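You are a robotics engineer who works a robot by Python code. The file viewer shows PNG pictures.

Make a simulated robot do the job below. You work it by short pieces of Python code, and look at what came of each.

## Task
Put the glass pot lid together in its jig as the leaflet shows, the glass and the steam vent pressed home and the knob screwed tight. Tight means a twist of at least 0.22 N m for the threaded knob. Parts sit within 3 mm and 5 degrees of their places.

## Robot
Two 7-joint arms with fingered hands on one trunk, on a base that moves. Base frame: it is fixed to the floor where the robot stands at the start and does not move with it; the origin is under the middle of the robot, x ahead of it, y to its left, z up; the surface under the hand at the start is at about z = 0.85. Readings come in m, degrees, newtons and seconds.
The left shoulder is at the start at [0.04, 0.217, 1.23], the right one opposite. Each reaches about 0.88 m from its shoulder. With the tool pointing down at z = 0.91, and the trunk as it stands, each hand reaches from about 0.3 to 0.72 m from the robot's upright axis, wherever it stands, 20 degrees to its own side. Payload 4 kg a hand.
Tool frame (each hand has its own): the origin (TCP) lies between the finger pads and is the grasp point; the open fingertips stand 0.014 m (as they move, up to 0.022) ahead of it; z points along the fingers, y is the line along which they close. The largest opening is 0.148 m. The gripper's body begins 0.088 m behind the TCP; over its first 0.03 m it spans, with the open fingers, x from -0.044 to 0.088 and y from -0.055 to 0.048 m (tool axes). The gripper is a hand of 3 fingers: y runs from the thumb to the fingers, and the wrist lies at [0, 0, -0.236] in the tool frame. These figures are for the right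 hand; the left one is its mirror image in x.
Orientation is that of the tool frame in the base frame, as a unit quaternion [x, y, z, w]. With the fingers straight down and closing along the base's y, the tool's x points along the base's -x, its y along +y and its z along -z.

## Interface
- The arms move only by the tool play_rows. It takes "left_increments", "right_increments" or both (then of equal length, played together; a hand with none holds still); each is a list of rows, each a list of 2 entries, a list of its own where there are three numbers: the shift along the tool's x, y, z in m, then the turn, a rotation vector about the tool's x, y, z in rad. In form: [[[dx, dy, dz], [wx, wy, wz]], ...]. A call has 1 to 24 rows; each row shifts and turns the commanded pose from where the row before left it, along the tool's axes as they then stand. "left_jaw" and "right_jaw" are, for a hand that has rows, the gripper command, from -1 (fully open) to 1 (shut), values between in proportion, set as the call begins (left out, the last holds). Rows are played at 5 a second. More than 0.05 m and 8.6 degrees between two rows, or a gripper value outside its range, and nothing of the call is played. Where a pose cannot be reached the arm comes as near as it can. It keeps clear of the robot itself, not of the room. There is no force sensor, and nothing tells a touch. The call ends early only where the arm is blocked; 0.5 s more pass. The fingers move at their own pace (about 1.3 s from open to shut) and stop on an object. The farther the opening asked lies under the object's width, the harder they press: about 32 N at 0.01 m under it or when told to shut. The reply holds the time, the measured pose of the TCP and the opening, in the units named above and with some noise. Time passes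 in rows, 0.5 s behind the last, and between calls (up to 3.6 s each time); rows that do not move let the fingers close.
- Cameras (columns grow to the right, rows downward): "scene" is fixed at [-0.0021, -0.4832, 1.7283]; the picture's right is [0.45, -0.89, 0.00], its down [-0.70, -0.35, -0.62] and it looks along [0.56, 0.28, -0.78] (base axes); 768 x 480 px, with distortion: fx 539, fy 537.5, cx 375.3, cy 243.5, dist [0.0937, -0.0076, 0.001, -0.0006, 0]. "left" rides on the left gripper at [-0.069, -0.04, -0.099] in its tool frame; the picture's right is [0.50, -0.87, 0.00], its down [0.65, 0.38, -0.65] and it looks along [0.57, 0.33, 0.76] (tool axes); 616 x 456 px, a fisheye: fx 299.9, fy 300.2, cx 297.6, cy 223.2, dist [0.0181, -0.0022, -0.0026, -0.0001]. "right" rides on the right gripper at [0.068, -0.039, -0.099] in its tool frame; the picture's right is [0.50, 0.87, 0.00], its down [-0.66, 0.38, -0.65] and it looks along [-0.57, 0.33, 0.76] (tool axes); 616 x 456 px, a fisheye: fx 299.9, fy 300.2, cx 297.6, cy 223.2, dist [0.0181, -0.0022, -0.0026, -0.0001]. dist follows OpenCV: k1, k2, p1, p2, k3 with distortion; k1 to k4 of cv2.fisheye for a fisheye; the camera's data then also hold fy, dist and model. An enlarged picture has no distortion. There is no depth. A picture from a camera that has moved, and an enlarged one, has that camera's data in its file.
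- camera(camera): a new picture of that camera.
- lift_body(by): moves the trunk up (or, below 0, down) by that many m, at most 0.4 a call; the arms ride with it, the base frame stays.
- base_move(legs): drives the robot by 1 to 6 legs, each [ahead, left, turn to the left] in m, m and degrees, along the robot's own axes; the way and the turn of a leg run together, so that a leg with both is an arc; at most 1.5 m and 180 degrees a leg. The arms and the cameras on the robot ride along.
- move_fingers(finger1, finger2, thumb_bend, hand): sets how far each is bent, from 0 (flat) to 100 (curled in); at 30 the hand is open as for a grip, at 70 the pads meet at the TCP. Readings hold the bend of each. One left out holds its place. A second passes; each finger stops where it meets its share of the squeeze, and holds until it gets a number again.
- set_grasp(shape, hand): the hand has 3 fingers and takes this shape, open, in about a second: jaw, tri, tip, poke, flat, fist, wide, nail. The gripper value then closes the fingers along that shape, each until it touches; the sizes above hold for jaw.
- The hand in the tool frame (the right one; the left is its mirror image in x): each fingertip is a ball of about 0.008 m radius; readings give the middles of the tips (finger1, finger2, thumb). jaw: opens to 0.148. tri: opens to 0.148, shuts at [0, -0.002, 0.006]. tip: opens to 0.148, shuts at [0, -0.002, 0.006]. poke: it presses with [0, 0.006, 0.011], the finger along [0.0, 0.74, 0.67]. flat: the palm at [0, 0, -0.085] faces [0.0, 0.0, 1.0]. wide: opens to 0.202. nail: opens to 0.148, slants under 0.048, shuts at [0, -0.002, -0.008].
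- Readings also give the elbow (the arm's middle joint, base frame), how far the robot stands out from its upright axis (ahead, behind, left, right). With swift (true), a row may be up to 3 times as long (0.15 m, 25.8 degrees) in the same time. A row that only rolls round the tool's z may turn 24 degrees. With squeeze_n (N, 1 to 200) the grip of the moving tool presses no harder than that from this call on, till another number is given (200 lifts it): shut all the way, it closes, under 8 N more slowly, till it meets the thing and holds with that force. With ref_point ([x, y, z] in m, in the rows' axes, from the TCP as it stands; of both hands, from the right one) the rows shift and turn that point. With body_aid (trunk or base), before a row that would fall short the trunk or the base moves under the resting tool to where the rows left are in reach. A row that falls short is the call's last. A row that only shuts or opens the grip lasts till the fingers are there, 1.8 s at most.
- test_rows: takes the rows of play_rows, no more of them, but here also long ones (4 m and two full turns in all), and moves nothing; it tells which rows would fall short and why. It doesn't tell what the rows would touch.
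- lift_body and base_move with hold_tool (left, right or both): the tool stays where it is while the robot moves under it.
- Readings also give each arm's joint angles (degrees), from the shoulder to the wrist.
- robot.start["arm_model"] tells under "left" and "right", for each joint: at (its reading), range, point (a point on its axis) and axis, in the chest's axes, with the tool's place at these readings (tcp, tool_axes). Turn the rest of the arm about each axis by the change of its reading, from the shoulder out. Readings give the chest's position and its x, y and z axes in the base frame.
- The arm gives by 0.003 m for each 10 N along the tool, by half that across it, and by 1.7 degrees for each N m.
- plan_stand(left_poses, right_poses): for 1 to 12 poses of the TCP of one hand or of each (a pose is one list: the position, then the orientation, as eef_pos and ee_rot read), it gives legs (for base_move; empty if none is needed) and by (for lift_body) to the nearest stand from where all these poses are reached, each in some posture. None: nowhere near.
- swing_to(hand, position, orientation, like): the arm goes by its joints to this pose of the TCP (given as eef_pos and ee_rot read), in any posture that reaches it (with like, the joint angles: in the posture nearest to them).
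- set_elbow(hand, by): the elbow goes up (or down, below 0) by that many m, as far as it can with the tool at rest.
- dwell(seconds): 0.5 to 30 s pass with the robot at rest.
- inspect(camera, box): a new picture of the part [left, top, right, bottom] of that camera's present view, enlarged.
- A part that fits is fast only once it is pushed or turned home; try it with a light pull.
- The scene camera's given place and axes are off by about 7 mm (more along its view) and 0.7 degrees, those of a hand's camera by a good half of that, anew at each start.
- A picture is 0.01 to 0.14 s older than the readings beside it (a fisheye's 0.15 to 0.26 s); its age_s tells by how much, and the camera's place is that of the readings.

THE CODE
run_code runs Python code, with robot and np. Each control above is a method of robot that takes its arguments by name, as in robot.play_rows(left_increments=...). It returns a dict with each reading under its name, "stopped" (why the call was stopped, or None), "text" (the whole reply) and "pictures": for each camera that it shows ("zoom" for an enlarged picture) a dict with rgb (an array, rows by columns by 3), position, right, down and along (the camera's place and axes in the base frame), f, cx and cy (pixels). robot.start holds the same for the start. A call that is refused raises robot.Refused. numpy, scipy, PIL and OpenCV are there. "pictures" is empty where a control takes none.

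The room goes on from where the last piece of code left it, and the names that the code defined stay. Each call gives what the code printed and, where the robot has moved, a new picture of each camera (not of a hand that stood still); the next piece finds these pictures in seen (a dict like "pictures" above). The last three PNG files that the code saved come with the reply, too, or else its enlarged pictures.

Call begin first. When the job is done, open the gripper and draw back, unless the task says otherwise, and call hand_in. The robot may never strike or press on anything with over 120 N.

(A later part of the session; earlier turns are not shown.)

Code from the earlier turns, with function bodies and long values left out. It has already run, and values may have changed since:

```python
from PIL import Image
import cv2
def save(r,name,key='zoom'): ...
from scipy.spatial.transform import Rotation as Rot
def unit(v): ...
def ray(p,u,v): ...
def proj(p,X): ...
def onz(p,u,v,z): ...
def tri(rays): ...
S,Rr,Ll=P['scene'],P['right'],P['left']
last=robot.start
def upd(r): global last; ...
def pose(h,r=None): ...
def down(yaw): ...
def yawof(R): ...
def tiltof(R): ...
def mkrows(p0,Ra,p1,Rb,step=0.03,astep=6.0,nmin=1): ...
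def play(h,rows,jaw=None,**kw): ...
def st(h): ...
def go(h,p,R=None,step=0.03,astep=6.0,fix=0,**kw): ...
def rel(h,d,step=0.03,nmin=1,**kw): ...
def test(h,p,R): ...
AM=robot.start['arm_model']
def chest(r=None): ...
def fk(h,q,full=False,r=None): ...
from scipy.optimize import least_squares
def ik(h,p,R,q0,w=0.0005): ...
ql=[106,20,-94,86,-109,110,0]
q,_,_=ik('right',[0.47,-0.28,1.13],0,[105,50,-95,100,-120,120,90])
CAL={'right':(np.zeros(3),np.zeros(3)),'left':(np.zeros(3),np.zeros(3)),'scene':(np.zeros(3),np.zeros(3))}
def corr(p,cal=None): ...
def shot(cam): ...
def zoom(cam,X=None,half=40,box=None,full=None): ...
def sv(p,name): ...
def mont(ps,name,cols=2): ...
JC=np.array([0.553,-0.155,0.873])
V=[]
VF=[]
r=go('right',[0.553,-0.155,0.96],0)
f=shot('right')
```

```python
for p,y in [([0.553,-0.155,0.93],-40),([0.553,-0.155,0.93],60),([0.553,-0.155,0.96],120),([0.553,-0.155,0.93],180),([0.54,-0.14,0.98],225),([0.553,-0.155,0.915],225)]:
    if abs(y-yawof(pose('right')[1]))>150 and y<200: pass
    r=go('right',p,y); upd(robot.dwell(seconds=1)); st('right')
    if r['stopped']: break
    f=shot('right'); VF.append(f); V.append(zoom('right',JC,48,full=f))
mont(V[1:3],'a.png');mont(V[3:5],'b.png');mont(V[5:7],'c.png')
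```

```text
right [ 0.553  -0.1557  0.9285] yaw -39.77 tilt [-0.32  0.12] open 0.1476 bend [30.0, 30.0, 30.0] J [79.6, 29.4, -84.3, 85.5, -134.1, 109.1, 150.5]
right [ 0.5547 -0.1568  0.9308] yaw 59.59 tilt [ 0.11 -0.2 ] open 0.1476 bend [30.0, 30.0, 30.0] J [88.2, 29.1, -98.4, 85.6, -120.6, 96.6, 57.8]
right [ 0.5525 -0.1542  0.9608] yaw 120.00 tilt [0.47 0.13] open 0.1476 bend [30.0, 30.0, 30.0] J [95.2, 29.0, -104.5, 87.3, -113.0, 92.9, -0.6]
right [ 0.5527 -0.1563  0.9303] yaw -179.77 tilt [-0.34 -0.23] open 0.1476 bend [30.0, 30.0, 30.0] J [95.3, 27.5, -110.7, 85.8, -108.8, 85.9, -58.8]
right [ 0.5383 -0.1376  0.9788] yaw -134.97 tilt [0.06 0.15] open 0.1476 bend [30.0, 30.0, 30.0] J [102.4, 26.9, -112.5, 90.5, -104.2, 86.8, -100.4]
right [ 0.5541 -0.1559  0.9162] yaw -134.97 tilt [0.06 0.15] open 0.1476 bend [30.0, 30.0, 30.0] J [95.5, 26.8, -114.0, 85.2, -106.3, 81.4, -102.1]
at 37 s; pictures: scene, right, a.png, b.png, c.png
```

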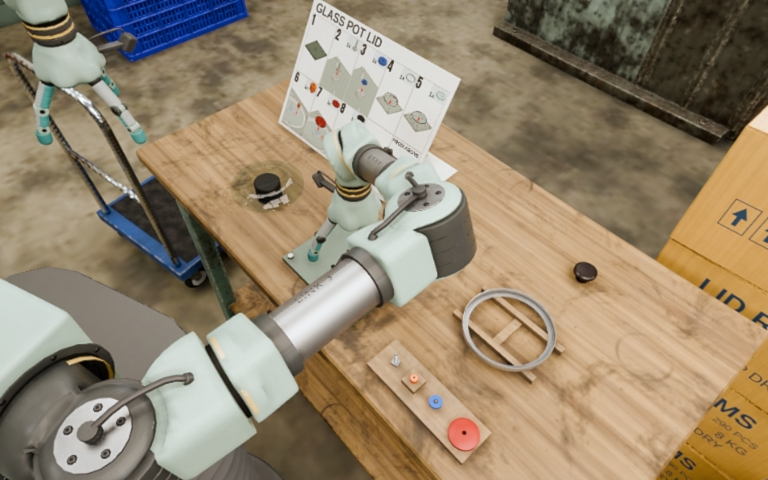

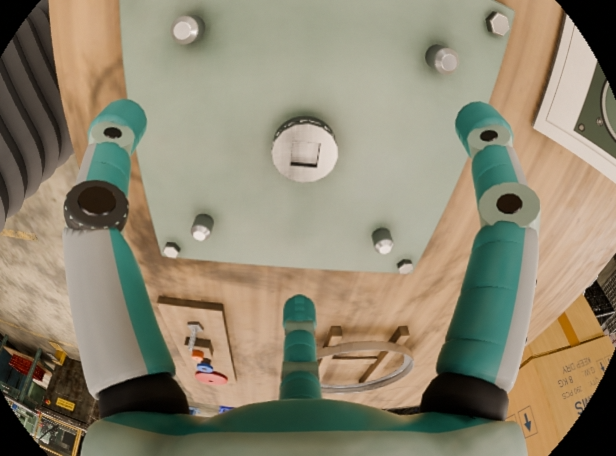

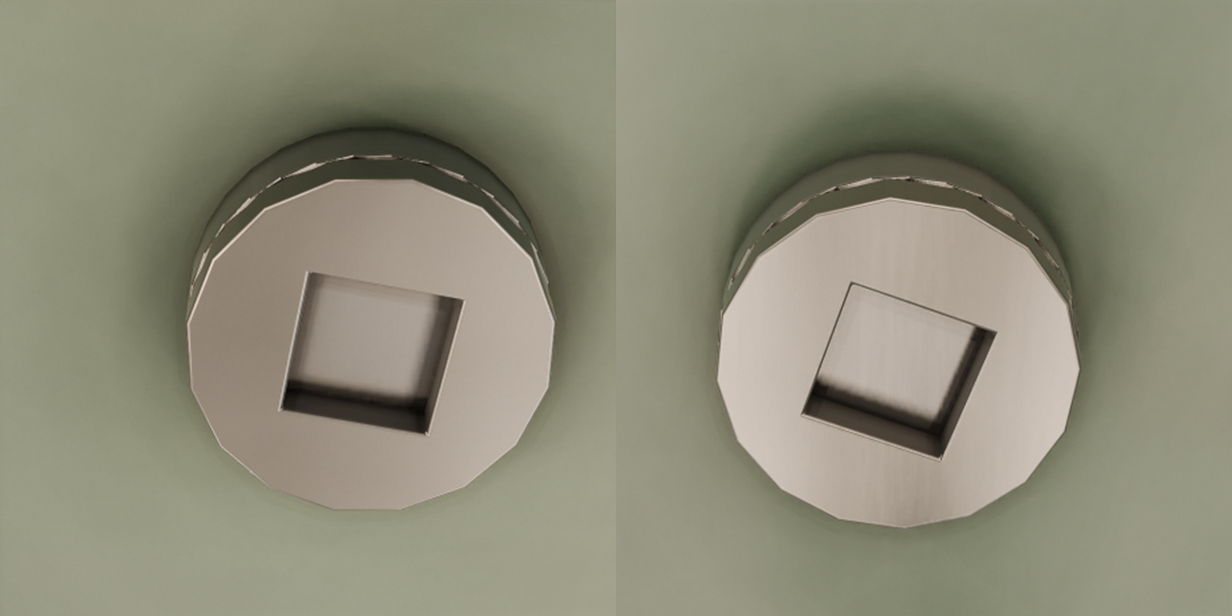

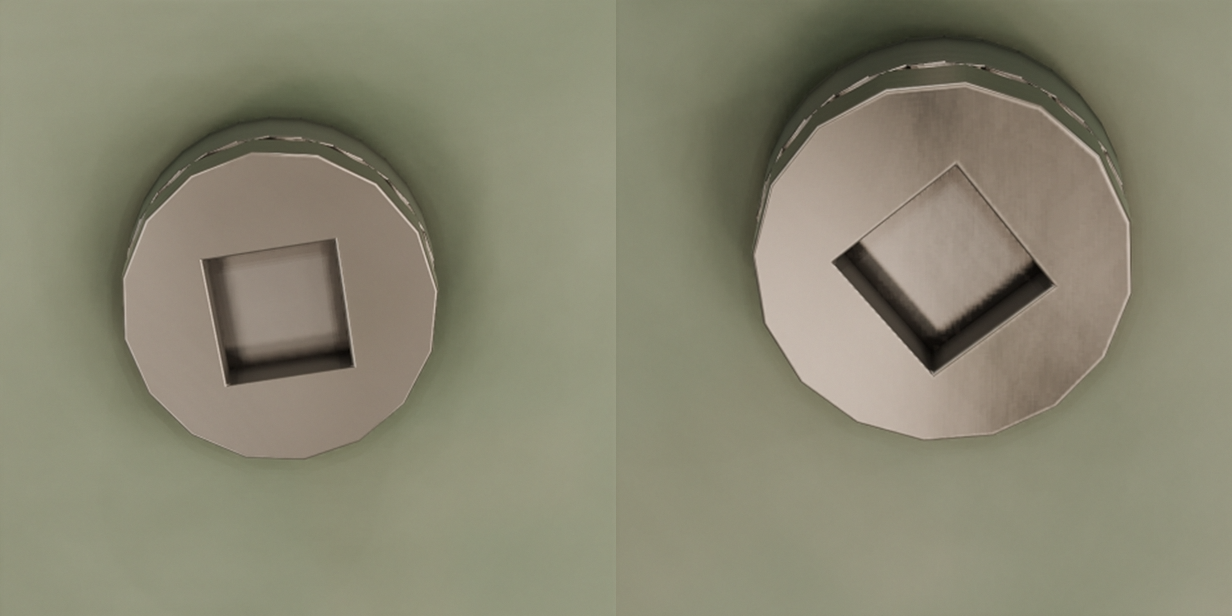

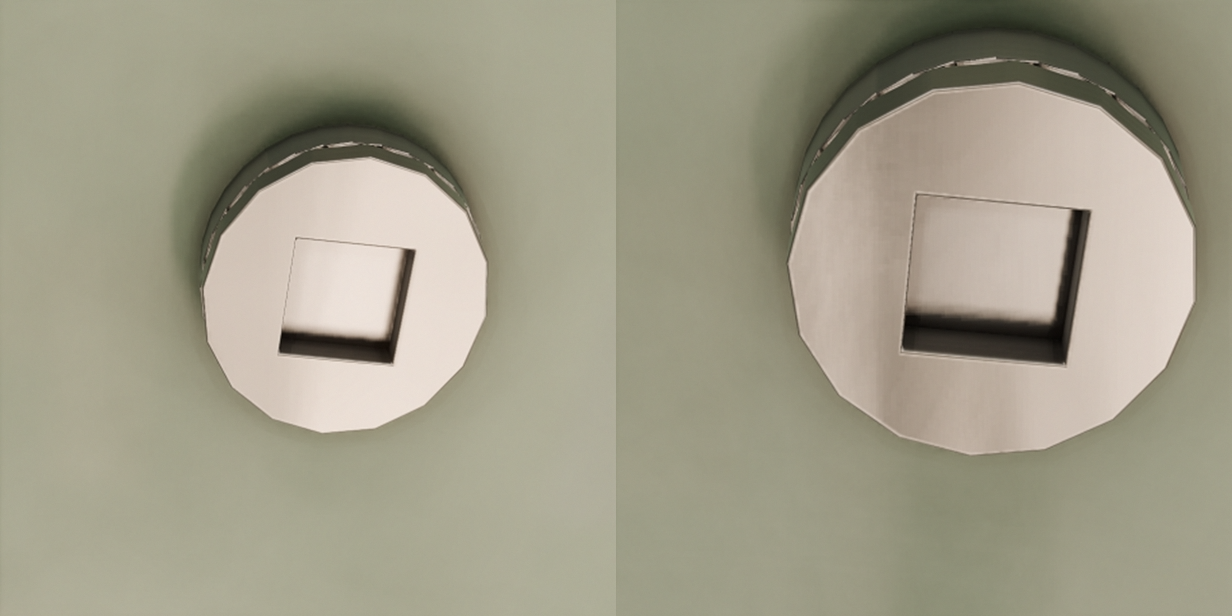

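```python
C_=[[(333,300),(431,418),(311,507),(213,396)],
[(308,272),(465,299),(428,436),(279,410)],
[(851-616,282),(997-616,332),(941-616,461),(801-616,416)],
[(201,260),(337,238),(355,367),(226,387)],
[(957-616,162),(1056-616,286),(934-616,376),(832-616,262)],
[(296,237),(416,250),(394,365),(278,353)],
[(916-616,192),(1092-616,210),(1067-616,366),(900-616,352)]]
def sq(c,s,a):
    return np.array([[c[0]+s/np.sqrt(2)*np.cos(np.radians(a+45+90*k)),c[1]+s/np.sqrt(2)*np.sin(np.radians(a+45+90*k)),c[2]] for k in range(4)])
obs=[]
for v,cs in zip(V,C_):
    W=np.array([onz(v,*c,0.873) for c in cs]); m=W.mean(0)
    ang=np.degrees(np.arctan2(*(W-m)[:,1::-1].T)); k=np.round((ang+21-45)/90).astype(int)%4
    print(m,ang.round(1),k,np.linalg.norm(W[0]-W[1]))
    obs.append([(kk,c) for kk,c in zip(k,cs)])
def res(x):
    cal=(x[:3],x[3:6]); Q=sq(x[6:9],x[9],x[10]); e=[]
    for v,ob in zip(V,obs):
        vv=corr(v,cal); uv=proj(vv,Q)
        for k,c in ob: e+=list(uv[k]-np.array(c))
    return np.r_[e,x[:3]/0.004*2,x[3:6]/0.007*2]
s=least_squares(res,np.r_[np.zeros(6),JC,0.014,-21],x_scale=[.001]*10+[1]); print(s.x); print(res(s.x)[:56].reshape(7,8).round(1))
print(np.sqrt(np.diag(np.linalg.inv(s.jac.T@s.jac)))*2)
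mont(VF[1:5],'a.png');mont([VF[0],VF[5],VF[6]],'b.png')
```

```text
[ 0.5593 -0.1495  0.873 ] [-155.2  114.1   24.5  -66. ] [2 1 0 3] 0.014888750612162513
[ 0.5577 -0.1497  0.873 ] [-155.3  114.2   24.4  -66.3] [2 1 0 3] 0.014901317346043727
[ 0.5558 -0.1498  0.873 ] [ -66.3 -155.1  113.8   24.8] [3 2 1 0] 0.014866919685800206
[ 0.5558 -0.1529  0.873 ] [  24.7  -66.2 -155.4  114. ] [0 3 2 1] 0.015129561152514398
[ 0.5584 -0.1539  0.873 ] [  24.6  -66.4 -155.2  113.9] [0 3 2 1] 0.015086123156047695
[ 0.5597 -0.1533  0.873 ] [ 113.9   24.4  -65.8 -155.9] [1 0 3 2] 0.014838355119824669
[ 0.5596 -0.1528  0.873 ] [ 113.6   24.4  -65.8 -155.5] [1 0 3 2] 0.014746725079866454
[ -0.0004   0.0048  -0.0075   0.0127  -0.0151   0.023    0.5581  -0.1517   0.876    0.0153 -22.3733]
[[ 8.5 -8.   7.7 -6.1  6.  -3.9  5.2 -5.5]
 [ 1.4 11.3 -0.3 12.3 -0.2 11.5  1.5 12.5]
 [-2.4 -8.9 -2.2 -8.2 -1.5 -9.1 -1.5 -9.8]
 [-2.5  2.8 -4.4  3.4 -3.6  3.8 -2.4  3.2]
 [-1.6  3.2 -2.   0.5 -3.   1.1 -1.7  2.4]
 [-3.4  1.4 -2.3  0.6 -3.2  0.9 -3.1  1.9]
 [ 0.9 -1.5  1.7 -2.8  1.2 -2.3  1.8 -3. ]]
[0.0005 0.0026 0.0029 0.0031 0.0035 0.0046 0.0001 0.0001 0.0039 0.0001 0.3793]
at 37 s; pictures: a.png, b.png
```

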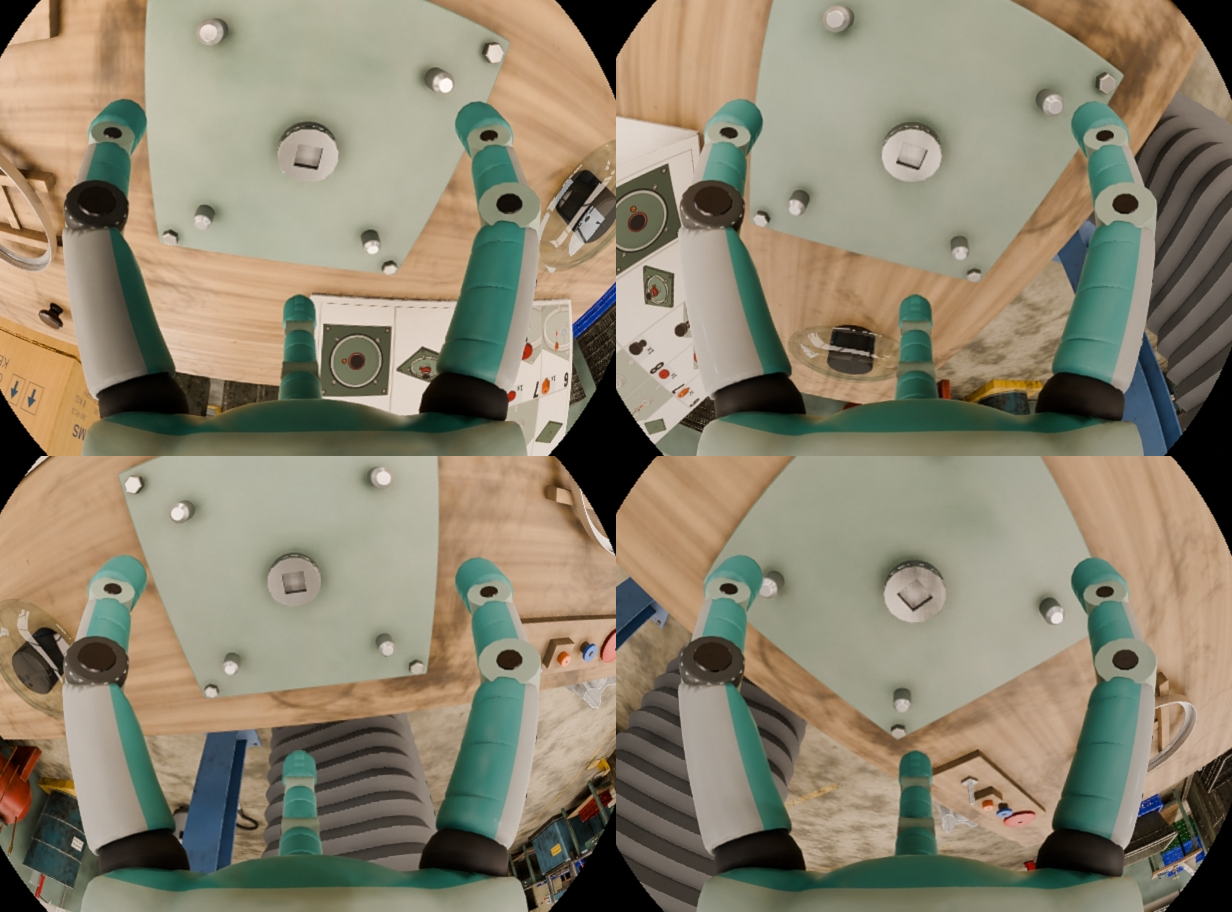

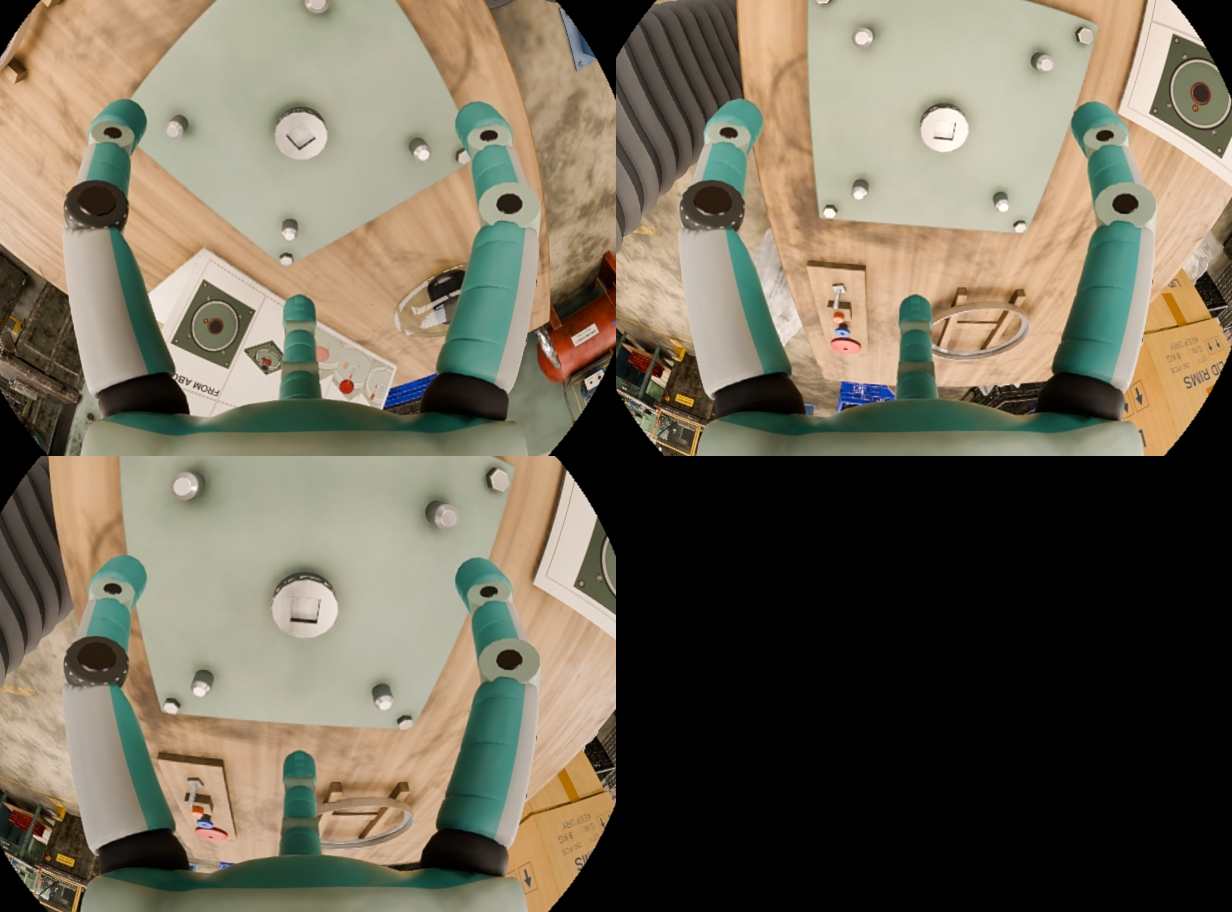

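```python
from scipy.ndimage import map_coordinates,gaussian_filter
def plate_edges(f,Q,rng=9):
    im=f['rgb'].astype(float); g=gaussian_filter((im[...,0]-im[...,1])/(im.sum(2)+30)*300,0.7)
    gb=(im[...,1]-im[...,2])
    out=[]
    for k in range(4):
        A,B=Q[k],Q[(k+1)%4]; n3=unit((A+B)/2-Q.mean(0))
        for t in np.linspace(0.1,0.9,25):
            X=A+(B-A)*t; uv=proj(f,X); tg=unit(proj(f,X+(B-A)*0.01)-uv); n=np.array([-tg[1],tg[0]])
            if n@(proj(f,X+n3*0.002)-uv)<0: n=-n
            if not(15<uv[0]<600 and 12<uv[1]<400): continue
            ss=np.arange(-rng,rng+.01,0.25); pts=uv+ss[:,None]*n
            pr=map_coordinates(g,[pts[:,1],pts[:,0]],order=1)
            a,b=pr[:8].mean(),pr[-8:].mean()
            if not(-8<a<3 and b>12) or pr.min()<-10: continue
            i=np.argmax(pr>(a+b)/2)
            if i<6 or i>len(ss)-6: continue
            s0=ss[i-1]+0.25*((a+b)/2-pr[i-1])/(pr[i]-pr[i-1])
            out.append((k,uv+s0*n))
    return out
print([onz(VF[1],508,41,0.862),onz(VF[1],161,243,0.862),onz(VF[1],398,275,0.862)])
Q0=sq([0.558,-0.1517,0.862],0.205,-21)
def cornersfix(): pass
E=[plate_edges(f,Q0) for f in VF]; print([len(e) for e in E])
ims=[]
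for f,e in zip(VF,E):
    im=f['rgb'].copy()
    for k,p in e: cv2.circle(im,(int(round(p[0])),int(round(p[1]))),1,(255,0,0),-1)
    ims.append(im)
mont(ims[:4],'a.png')
```

```text
[array([ 0.4972, -0.0196,  0.862 ]), array([ 0.6171, -0.2813,  0.862 ]), array([ 0.691 , -0.0875,  0.862 ])]
[70, 67, 62, 69, 65, 72, 60]
at 37 s; pictures: a.png
```

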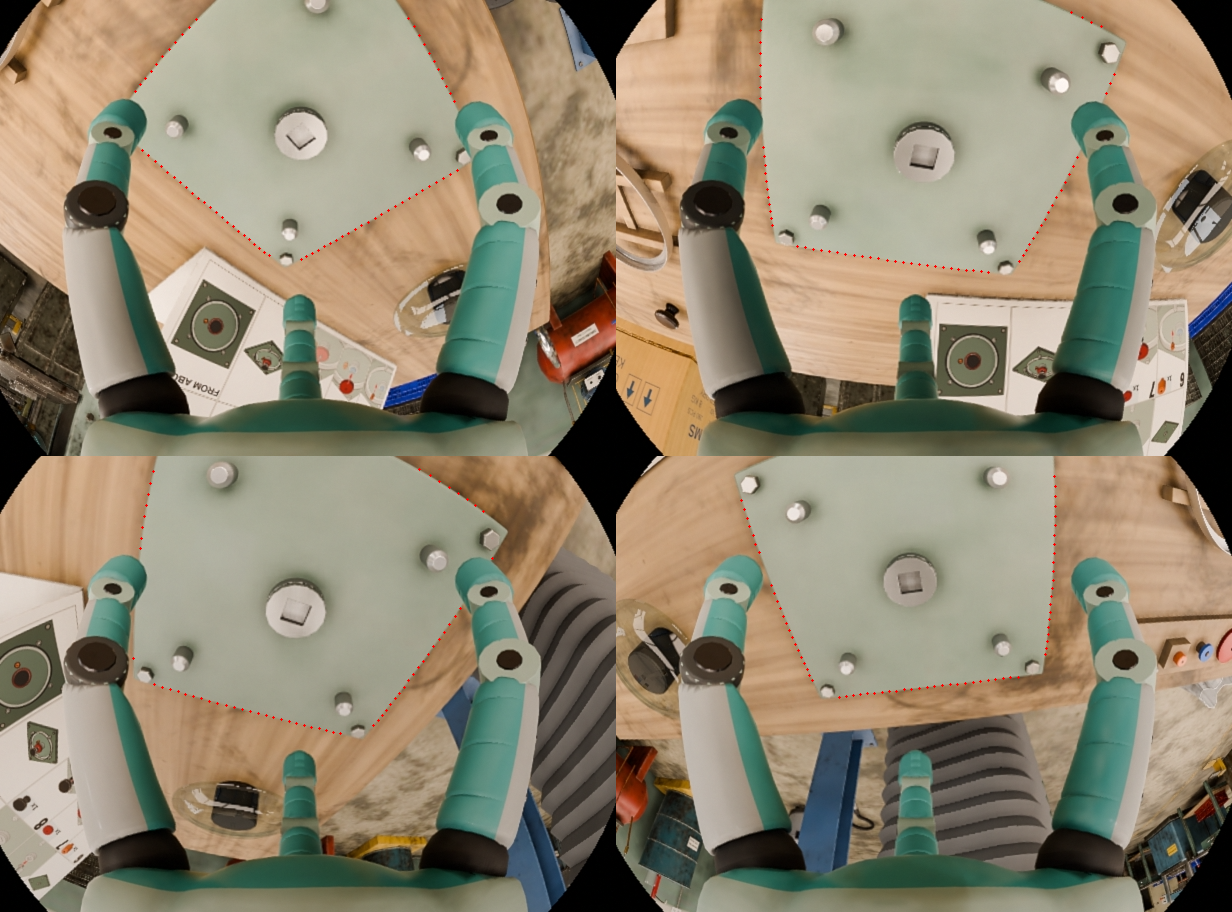

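```python
def perturb(p,d,piv):
    q=dict(p); Rm=Rot.from_rotvec(d[3:])
    q['position']=Rm.apply(p['position']-piv)+piv+d[:3]
    for k in ['right','down','along']: q[k]=Rm.apply(p[k])
    return q
ER=[np.array([ray({**f,'right':[1,0,0],'down':[0,1,0],'along':[0,0,1]},*p)[1] for k,p in e]) for f,e in zip(VF,E)]
EK=[np.array([k for k,p in e]) for e in E]
def res(x,parts=False):
    cal=(x[:3],x[3:6]); Q=sq(x[6:9],x[9],x[10]); QP=sq([x[6],x[7],x[11]],x[12],x[13]); e=[];e2=[]
    D=x[14:].reshape(-1,6)
    for i,(v,ob) in enumerate(zip(V,obs)):
        piv=v['pose'][0]
        vv=perturb(corr(v,cal),D[i],piv); uv=proj(vv,Q)
        for k,c in ob: e+=list((uv[k]-np.array(c))/1.0)
        ff=perturb(corr(VF[i],cal),D[i],piv); C=np.stack([ff['right'],ff['down'],ff['along']],1)
        N=np.array([unit(np.cross(QP[k]-ff['position'],QP[(k+1)%4]-ff['position'])) for k in range(4)])
        e2+=list(((ER[i]@C.T)*N[EK[i]]).sum(1)*300/0.4)
    if parts: return np.array(e),np.array(e2)*0.4
    return np.r_[e,e2,x[:3]/0.003,x[3:6]/0.005,(D/np.array([.0006]*3+[.003]*3)).ravel()]
x0=np.r_[np.zeros(6),0.558,-0.1517,0.874,0.015,-21,0.862,0.205,-21,np.zeros(42)]
s=least_squares(res,x0,x_scale=[.001]*10+[.1,.001,.001,.1]+[.001]*42,loss='soft_l1'); print(s.x[:14]); print(s.x[14:].reshape(-1,6)*1000)
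a,b=res(s.x,True); print(a.std(),b.std())
print(np.sqrt(np.diag(np.linalg.inv(s.jac.T@s.jac)))[:14])
XCAL=s.x.copy()
```

```text
[ -0.0025  -0.0016  -0.0014   0.0029   0.0016   0.0028   0.5581  -0.1515   0.8696   0.0152 -20.8691   0.8557   0.2135 -21.0025]
[[-1.3045  0.0474  0.5775  1.0631  0.19   -0.2654]
 [ 1.3725 -0.0434  0.2208  0.4624 -1.3303 -0.2423]
 [ 0.1188 -0.3116 -1.135   0.3919 -2.7937  0.8008]
 [ 0.0379  0.1788 -0.1737  1.0159 -1.1258 -0.6566]
 [-0.1273  0.055   0.1206 -0.1504 -2.792   0.7175]
 [-0.3841 -0.0103 -0.3575 -0.7565 -0.8205 -0.9955]
 [ 0.3297  0.057   0.2925  0.7332 -1.1536  0.469 ]]
0.7246978041852398 0.39903582893132694
[0.0005 0.0024 0.0028 0.0014 0.0038 0.0044 0.0003 0.0002 0.0041 0.0002 0.3589 0.0042 0.0025 0.3336]
at 37 s; pictures: none, as the robot has not moved
```

```python
CAL['right']=(XCAL[:3],XCAL[3:6])
go('right',[0.54,-0.16,0.98],225); go('right',[0.54,-0.16,0.98],120); go('right',[0.54,-0.16,0.98],60)
def tips(h):
    p,R=pose(h); return R.apply(np.array(last[h+'_fingertips']))+p
def drawtips(p,h,im=None):
    im=p['rgb'].copy() if im is None else im
    for T in tips(h):
        d=unit(T-p['position']); a=unit(np.cross(d,[0,0,1.])); b=np.cross(d,a)
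        pts=proj(p,[T+0.008*(np.cos(t)*a+np.sin(t)*b) for t in np.linspace(0,2*np.pi,40)])
        cv2.polylines(im,[np.round(pts*16).astype(np.int32)],True,(255,0,0),1,cv2.LINE_AA,4)
    return im
ims=[]
for sh in ['tri','tip','nail']:
    upd(robot.set_grasp(shape=sh,hand='right')); 
    for j in [0.75,1.0]:
        play('right',[[[0,0,0],[0,0,0]]],jaw=j); upd(robot.dwell(seconds=1))
        print(sh,j,last['right_opening'],last['right_fingertips'],last['right_bend'])
        z=zoom('right',tips('right').mean(0),90); ims.append(drawtips(z,'right'))
mont(ims[:2],'a.png');mont(ims[2:4],'b.png');mont(ims[4:],'c.png')
```

```text
tri 0.75 0.0168 [[0.0137, 0.0073, 0.006], [-0.0145, 0.0084, 0.0053], [0.0, -0.0172, 0.006]] [65.0, 65.0, 65.0]
tri 1.0 0.0 [[0.0048, 0.0032, 0.0057], [-0.0049, 0.0034, 0.006], [0.0001, -0.0054, 0.0051]] [71.0, 71.0, 70.0]
tip 0.75 0.0184 [[0.0156, 0.0086, 0.0067], [-0.0151, 0.0079, 0.0058], [-0.0002, -0.0172, 0.0065]] [65.0, 65.0, 65.0]
tip 1.0 0.0 [[0.006, 0.0034, 0.0064], [-0.0034, 0.0037, 0.006], [-0.0006, -0.0049, 0.006]] [71.0, 71.0, 70.0]
nail 0.75 0.0185 [[0.0143, 0.0092, -0.0084], [-0.0152, 0.0089, -0.0082], [0.0004, -0.0167, -0.0082]] [70.0, 70.0, 59.0]
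nail 1.0 0.0001 [[0.0062, 0.0035, -0.0086], [-0.005, 0.0038, -0.0078], [-0.0002, -0.0041, -0.0075]] [75.0, 75.0, 83.0]
at 67 s; pictures: scene, right, a.png, b.png, c.png
```

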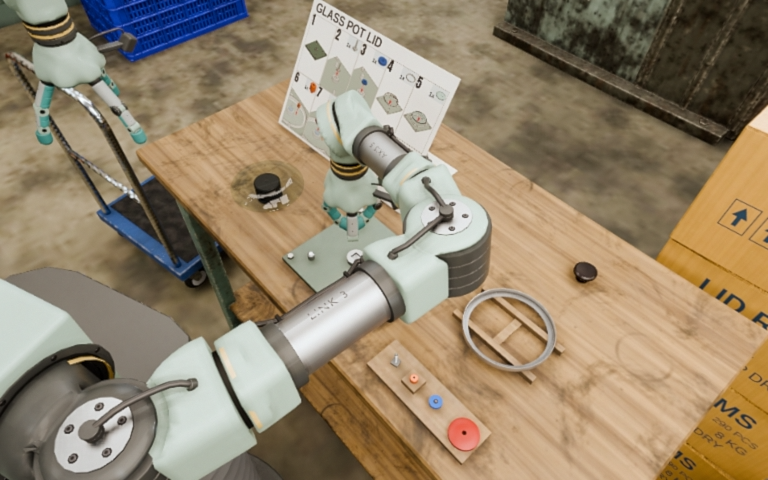

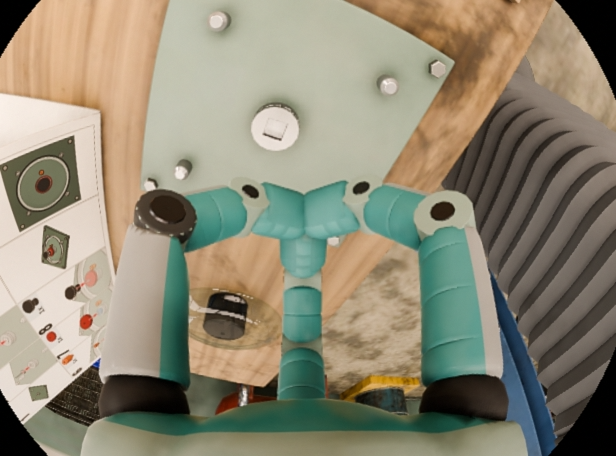

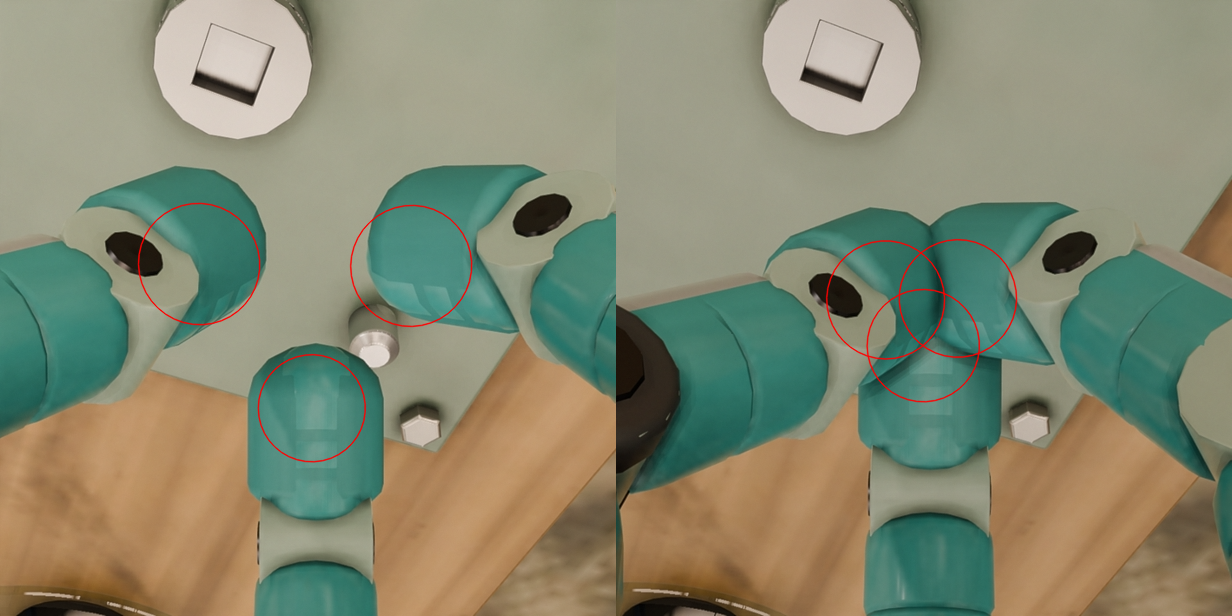

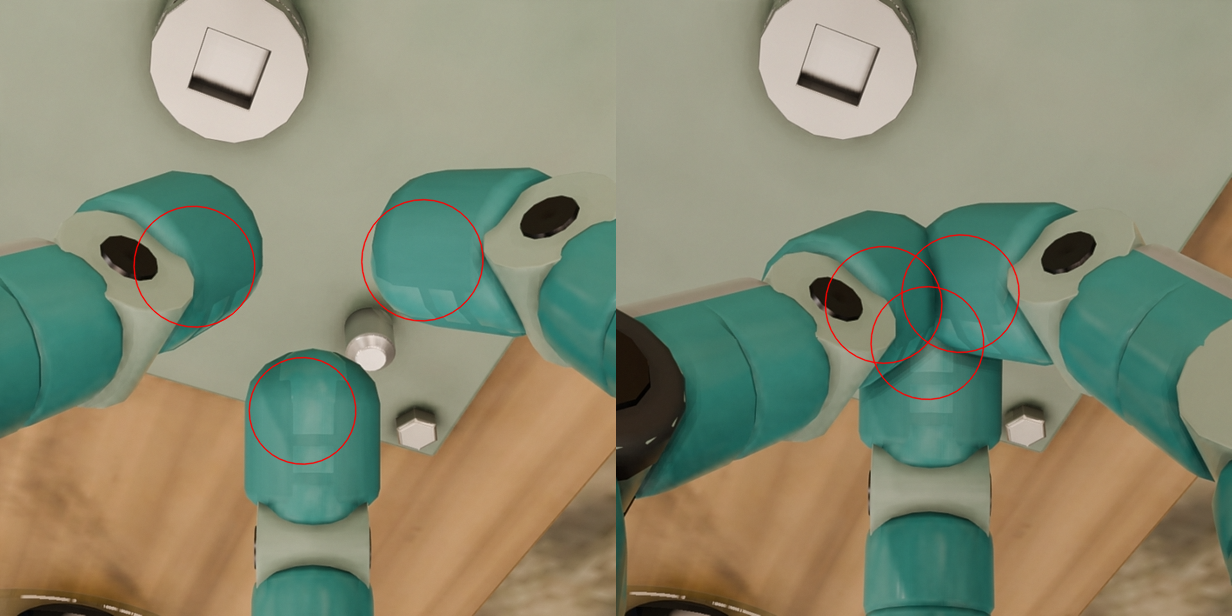

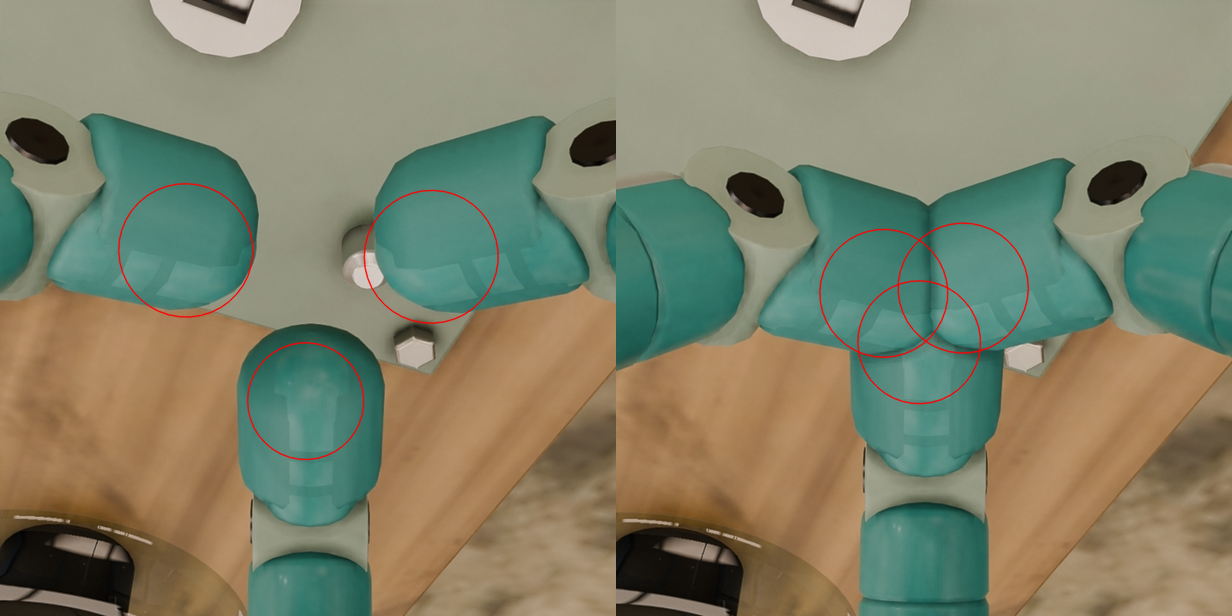

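```python
MOUNT={}
for h in ['left','right']:
    f=shot(h); p,R=pose(h); w=f['raw']
    MOUNT[h]=(R.inv().apply(w['position']-p),R.inv()*Rot.from_matrix(np.stack([w['right'],w['down'],w['along']],1)))
    print(MOUNT[h][0],MOUNT[h][1].as_matrix().T)
def campose(h,Pc,T,roll=0):
    al=unit(np.array(T)-np.array(Pc)); dn=unit(np.array([0,0,1.])-al[2]*al); rt=np.cross(dn,al)
    Rc=Rot.from_matrix(np.stack([rt,dn,al],1))*Rot.from_euler('z',roll,degrees=True)
    Rt=Rc*MOUNT[h][1].inv(); return np.array(Pc)-Rt.apply(MOUNT[h][0]),Rt
JC=np.array([0.5581,-0.1515,0.872])
for Pc in [[0.36,0.07,0.96],[0.40,0.09,0.96],[0.33,0.02,0.96]]:
    p,R=campose('left',Pc,JC+[0,0,0.02]); q,e1,e2=ik('left',p,R,last['left_joint angles'])
    print(p,R.apply([0,0,1]),q,e1,e2); print(fk('left',q,True)[2][3:]); print(test('left',p,R))
```

```text
[-0.0686 -0.0386 -0.0993] [[ 0.4977 -0.8674  0.0006]
 [ 0.6564  0.3762 -0.654 ]
 [ 0.567   0.3259  0.7565]]
[ 0.0686 -0.0373 -0.0994] [[ 0.4989  0.8666  0.0016]
 [-0.6551  0.3784 -0.654 ]
 [-0.5674  0.3253  0.7565]]
[ 0.442  -0.0206  0.9265] [ 0.3948 -0.4405 -0.8062] [  65.9   27.5  -85.4  125.9 -164.    86.7  145.1] 0.0 0.0
[[0.351  0.3621 1.0933]
 [0.3692 0.27   1.0934]
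 [0.3488 0.0836 1.1163]
 [0.3705 0.0594 1.072 ]]
every row is in reach
left fingertips at the last pose, as now bent (base frame): [[0.371, -0.047, 0.896], [0.489, -0.073, 0.969], [0.476, 0.048, 0.897]]
[ 0.4674 -0.0116  0.9257] [ 0.3217 -0.4903 -0.81  ] [  45.9   23.4  -55.6  119.  -164.   100.5  104.9] 0.0 0.0
[[0.3012 0.3421 1.0012]
 [0.3482 0.2656 1.0285]
 [0.3918 0.1043 1.1167]
 [0.4095 0.0773 1.0721]]
every row is in reach
left fingertips at the last pose, as now bent (base frame): [[0.393, -0.027, 0.895], [0.507, -0.071, 0.968], [0.512, 0.051, 0.896]]
[ 0.4278 -0.0526  0.9254] [ 0.4674 -0.3507 -0.8115] [  80.3   17.  -101.5  124.3 -164.    87.7  172. ] 0.0036 0.0496
[[0.3935 0.2988 1.163 ]
 [0.3922 0.2067 1.1452]
 [0.3307 0.0292 1.1246]
 [0.3541 0.01   1.0786]]
left hand would fall short: row 9 (row 9: joint 5, 7 at its end (1 is at the shoulder); short by 0.015 m and 7.0 degrees; another posture of the arm reaches the last pose; with body_aid the robot looks for a place from which the rows are in reach)
left fingertips at the last pose, as now bent (base frame): [[0.363, -0.093, 0.895], [0.485, -0.096, 0.968], [0.448, 0.021, 0.896]]
at 67 s; pictures: scene
```

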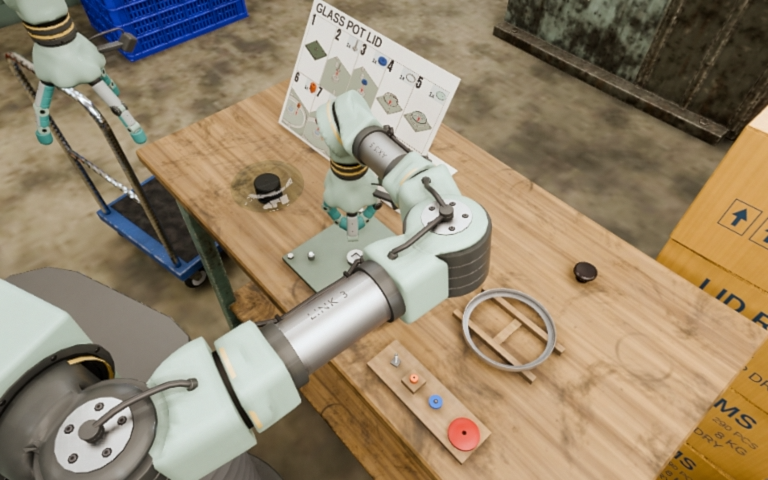

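```python
for i,f in enumerate(VF):
    p,R=f['pose']; w=f['raw']
    Rm=R.inv()*Rot.from_matrix(np.stack([w['right'],w['down'],w['along']],1))
    print(R.inv().apply(w['position']-p),np.degrees((MOUNT['right'][1].inv()*Rm).as_rotvec()).round(2), 'cam-derived TCP - reading',(w['position']-R.apply([0.068,-0.039,-0.099])-p)*1000,'fit corr',XCAL[14:].reshape(-1,6)[i,:3]*1000)
for i in range(4):
    upd(robot.dwell(seconds=2)); f=shot('right'); print(pose('right')[0],f['raw']['position'],last['right_joint angles'],last['chest position'])
```

```text
[ 0.0656 -0.0392 -0.0968] [-0.02  0.1   0.05] cam-derived TCP - reading [ 2.3958 -0.1958 -2.1824] fit corr [-1.3045  0.0474  0.5775]
[ 0.0691 -0.0389 -0.0984] [-0.09 -0.02  0.02] cam-derived TCP - reading [-0.7455  0.7782 -0.5617] fit corr [ 1.3725 -0.0434  0.2208]
[ 0.0669 -0.0387 -0.0995] [0.03 0.15 0.14] cam-derived TCP - reading [0.284  1.1421 0.5303] fit corr [ 0.1188 -0.3116 -1.135 ]
[ 0.0684 -0.0402 -0.0991] [-0.03  0.31 -0.04] cam-derived TCP - reading [1.2394 0.3094 0.1346] fit corr [ 0.0379  0.1788 -0.1737]
[ 0.0683 -0.0394 -0.0987] [ 0.14  0.04 -0.04] cam-derived TCP - reading [ 0.265   0.4323 -0.3334] fit corr [-0.1273  0.055   0.1206]
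[ 0.0682 -0.0378 -0.0998] [0.04 0.17 0.07] cam-derived TCP - reading [ 0.9384 -0.7116  0.7805] fit corr [-0.3841 -0.0103 -0.3575]
[ 0.0683 -0.0388 -0.098 ] [0.07 0.07 0.05] cam-derived TCP - reading [ 0.3384  0.0884 -1.0195] fit corr [0.3297 0.057  0.2925]
[ 0.5402 -0.1599  0.9801] [ 0.5389 -0.2379  1.0796] [94.3, 31.5, -99.1, 91.4, -117.5, 99.7, 58.1] [0.0067, 0.0014, 1.2294]
[ 0.5401 -0.1599  0.9801] [ 0.5389 -0.2379  1.0796] [94.3, 31.5, -99.1, 91.4, -117.5, 99.7, 58.1] [0.0067, 0.0014, 1.2294]
[ 0.5402 -0.1599  0.9801] [ 0.5389 -0.2379  1.0796] [94.3, 31.5, -99.1, 91.4, -117.5, 99.7, 58.1] [0.0067, 0.0014, 1.2294]
[ 0.5401 -0.1599  0.9801] [ 0.5389 -0.2379  1.0796] [94.3, 31.5, -99.1, 91.4, -117.5, 99.7, 58.1] [0.0067, 0.0014, 1.2294]
at 75 s; pictures: scene
```

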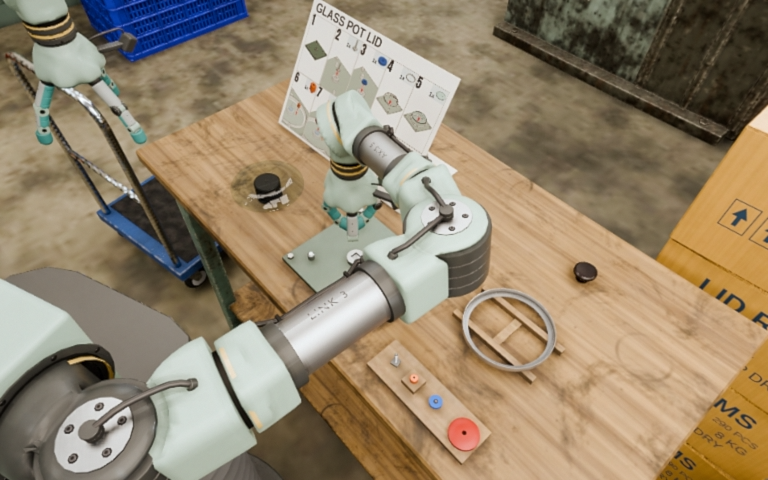

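```python
MOUNT['right']=(np.array([0.068,-0.039,-0.099]),MOUNT['right'][1]); MOUNT['left']=(np.array([-0.069,-0.04,-0.099]),MOUNT['left'][1])
CMD={h:pose(h) for h in ['left','right']}
def play(h,rows,jaw=None,**kw):
    r=None
    for i in range(0,len(rows),24):
        a={h+'_increments':rows[i:i+24]}
        if jaw is not None and i==0: a[h+'_jaw']=float(jaw)
        r=upd(robot.play_rows(**a,**kw))
        p,R=CMD[h]
        for d,w in rows[i:i+24]:
            p=p+R.apply(d); R=R*Rot.from_rotvec(w)
        CMD[h]=(p,R)
        if r['stopped']:
            print('STOPPED',r['stopped'],'cmd',p,'is',pose(h)[0]); CMD[h]=pose(h); break
    return r
def go(h,p,R=None,step=0.03,astep=6.0,nmin=1,**kw):
    p=np.array(p,float); p0,Ra=CMD[h]
    if R is None: R=Ra
    if np.isscalar(R): R=down(R)
    return play(h,mkrows(p0,Ra,p,R,step,astep,nmin),**kw)
def rel(h,d,step=0.03,**kw): return go(h,CMD[h][0]+np.array(d,float),None,step,**kw)
def jaw(h,j,**kw):
    r=play(h,[[[0,0,0],[0,0,0]]],jaw=j,**kw); return upd(robot.dwell(seconds=0.7))
def dw(t=0.7): upd(robot.dwell(seconds=t))
def swing(h,p,R,like=None):
    if np.isscalar(R): R=down(R)
    kw={} if like is None else {'like':[float(x) for x in like]}
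    r=upd(robot.swing_to(hand=h,position=[float(x) for x in p],orientation=R.as_quat().tolist(),**kw))
    CMD[h]=(np.array(p,float),R) if not r['stopped'] else pose(h)
    if r['stopped']: print('STOPPED',r['stopped'])
    return r
def st(h):
    p,R=pose(h); pc,Rc=CMD[h]
    print(h,p,'err mm',((p-pc)*1000).round(1),'rot err',np.degrees((R*Rc.inv()).as_rotvec()).round(2),'yaw %.1f'%yawof(R),'open',last[h+'_opening'],'bend',last[h+'_bend'],'J',last[h+'_joint angles'])
def flip(p):
    q=dict(p); H,W=p['rgb'].shape[:2]; q['rgb']=p['rgb'][::-1,::-1].copy()
    q['right']=-p['right']; q['down']=-p['down']; q['cx']=W-1-p['cx']; q['cy']=H-1-p['cy']; q.pop('raw',None); return q
for Pc,roll in [([0.35,0.12,0.955],0),([0.35,0.12,0.955],20),([0.35,0.12,0.955],-20),([0.38,0.14,0.955],0)]:
    p,R=campose('left',Pc,JC+[0,0,0.02],roll)
    for q0 in [[66,27,-85,125,-150,86,145],[90,40,-100,110,-110,80,-140],[66,27,-85,125,10,-86,0],[66,27,-85,125,150,86,140]]:
        q,e1,e2=ik('left',p,R,q0); print(Pc,roll,p,q,e1,e2)
    print(test('left',p,R))
```

```text
[0.35, 0.12, 0.955] 0 [0.4253 0.0213 0.9277] [  64.    37.2  -85.   131.9 -161.1   78.5  142. ] 0.0 0.0
[0.35, 0.12, 0.955] 0 [0.4253 0.0213 0.9277] [  99.6   27.9 -128.5  130.8 -164.    49.6 -172. ] 0.0022 0.0284
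[0.35, 0.12, 0.955] 0 [0.4253 0.0213 0.9277] [ 68.9  37.3 -91.1 131.9  61.1 -74.5   9.3] 0.0 0.0
[0.35, 0.12, 0.955] 0 [0.4253 0.0213 0.9277] [ 21.6   9.1 -26.7 131.9 164.  133.4  67.6] 0.0 0.0
every row is in reach
left fingertips at the last pose, as now bent (base frame): [[0.353, -0.001, 0.896], [0.467, -0.034, 0.973], [0.465, 0.086, 0.897]]
[0.35, 0.12, 0.955] 20 [0.4265 0.0222 0.9278] [  92.8   26.3 -116.8  132.4 -164.    73.6  159.2] 0.0105 0.1367
[0.35, 0.12, 0.955] 20 [0.4265 0.0222 0.9278] [ 109.6   11.4 -136.1  131.8 -164.    61.6 -172. ] 0.0122 0.1584
[0.35, 0.12, 0.955] 20 [0.4265 0.0222 0.9278] [ 66.1  31.2 -93.4 136.8  54.  -97.7  13.4] 0.0 0.0
[0.35, 0.12, 0.955] 20 [0.4265 0.0222 0.9278] [ 38.8  25.7 -61.2 136.8 164.  114.9  97.2] 0.0 0.0
left hand would fall short: row 7, 8 (row 7: joint 5 at its end (1 is at the shoulder); short by 0.003 m and 2.0 degrees; another posture of the arm reaches the last pose; with body_aid the robot looks for a place from which the rows are in reach)
left fingertips at the last pose, as now bent (base frame): [[0.365, 0.013, 0.874], [0.452, -0.044, 0.97], [0.476, 0.088, 0.923]]
[0.35, 0.12, 0.955] -20 [0.4242 0.0203 0.928 ] [  57.2   40.8  -74.4  124.7 -137.5   66.   140. ] 0.0 0.0
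[0.35, 0.12, 0.955] -20 [0.4242 0.0203 0.928 ] [  95.5   35.4 -125.1  124.7 -145.7   28.8 -172. ] 0.0 0.0
[0.35, 0.12, 0.955] -20 [0.4242 0.0203 0.928 ] [ 65.9  42.  -85.8 124.7  74.8 -57.2  -1.4] 0.0 0.0
[0.35, 0.12, 0.955] -20 [0.4242 0.0203 0.928 ] [ 19.8   0.4 -10.6 124.7 164.  147.6  57.7] 0.0 0.0
every row is in reach
left fingertips at the last pose, as now bent (base frame): [[0.348, -0.01, 0.922], [0.481, -0.022, 0.971], [0.449, 0.078, 0.875]]
[0.38, 0.14, 0.955] 0 [0.4445 0.0339 0.9276] [  65.1   40.3  -83.6  126.5 -148.9   69.2  131.5] 0.0 0.0
[0.38, 0.14, 0.955] 0 [0.4445 0.0339 0.9276] [ 103.1   29.2 -134.2  126.5 -163.1   36.1 -172. ] 0.0 0.0
[0.38, 0.14, 0.955] 0 [0.4445 0.0339 0.9276] [ 70.7  40.5 -90.8 126.5  66.6 -64.2  -7.8] 0.0 0.0
[0.38, 0.14, 0.955] 0 [0.4445 0.0339 0.9276] [  78.4   36.6 -117.7  136.6  164.    71.4  172. ] 0.0234 0.2961
every row is in reach
left fingertips at the last pose, as now bent (base frame): [[0.37, 0.02, 0.896], [0.48, -0.025, 0.973], [0.491, 0.094, 0.897]]
at 75 s; pictures: scene
```

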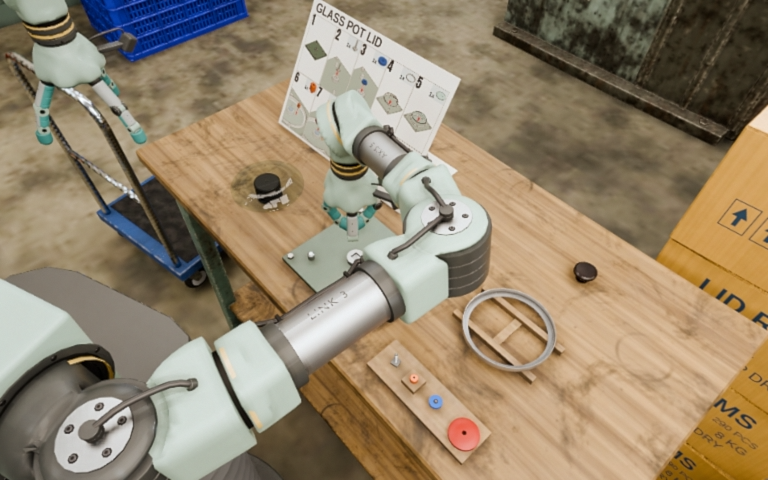

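```python
pL,RL=campose('left',[0.37,0.13,0.955],JC+[0,0,0.02],0)
q,e1,e2=ik('left',pL+[-0.02,0.08,0.15],RL,[65,40,-84,126,-149,69,131]); print(q,e1,e2)
swing('left',pL+[-0.02,0.08,0.15],RL,like=q); st('left')
print(test('left',pL,RL))
```

```text
[  81.9   53.5  -72.1  138.2 -126.    79.6  127.5] 0.0 0.0
left [0.4188 0.1069 1.077 ] err mm [ 0.1  0.2 -0.4] rot err [-0.14 -0.04 -0.22] yaw 147.7 open 0.1477 bend [30.0, 30.0, 30.0] J [78.5, 53.6, -67.8, 138.8, -126.8, 82.1, 125.6]
every row is in reach
left fingertips at the last pose, as now bent (base frame): [[0.364, 0.011, 0.897], [0.476, -0.03, 0.974], [0.482, 0.09, 0.898]]
at 81 s; pictures: scene, left
```

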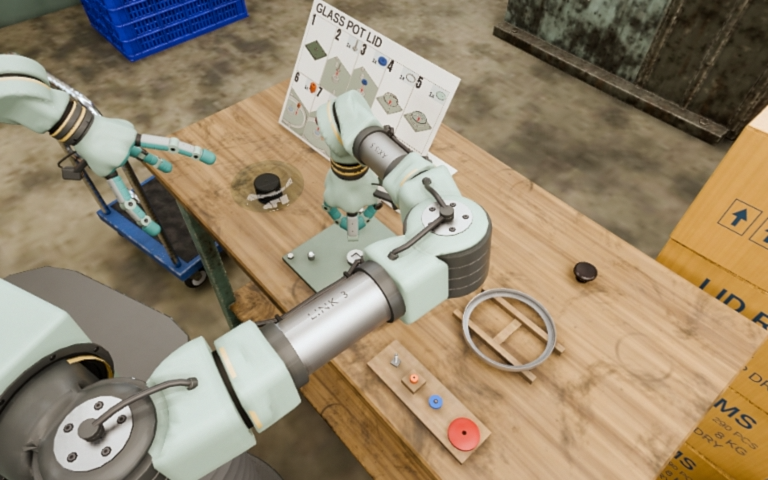

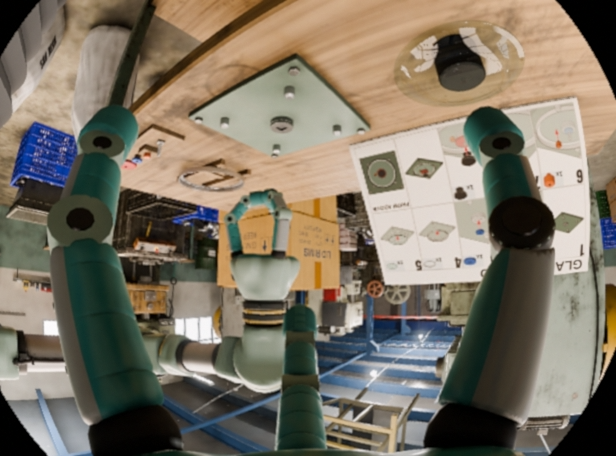

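```python
f=shot('left'); z=zoom('left',box=[350,130,470,280],full=f); sv(flip(z),'a.png')
GL=[zoom('left',box=[385,0,535,130],full=f)]; sv(flip(GL[0]),'b.png')
LV=[zoom('left',JC,40,full=f)]; LF=[f]
go('left',pL,RL); dw(); st('left')
swing('right',[0.558,-0.1515,0.93],38,like=last['right_joint angles']); 
upd(robot.set_grasp(shape='tip',hand='right')); jaw('right',0.85); st('right')
f=shot('left'); LF.append(f); LV.append(zoom('left',JC,40,full=f)); z=zoom('left',JC+[0,0,0.05],70,full=f); mont([drawtips(flip(z),'right'),flip(LV[-1])],'c.png')
```

```text
left [0.4388 0.0275 0.9281] err mm [0.1 0.8 0.7] rot err [-0.14 -0.04 -0.22] yaw 147.7 open 0.1477 bend [30.0, 30.0, 30.0] J [62.5, 39.4, -80.4, 129.4, -153.4, 75.1, 133.0]
right [ 0.5577 -0.1519  0.9307] err mm [-0.3 -0.4  0.7] rot err [-0.18  0.18  0.07] yaw 38.1 open 0.0111 bend [68.0, 68.0, 67.0] J [82.7, 28.4, -88.5, 84.2, -129.9, 105.9, 74.3]
at 89 s; pictures: scene, right, left, a.png, b.png, c.png
```

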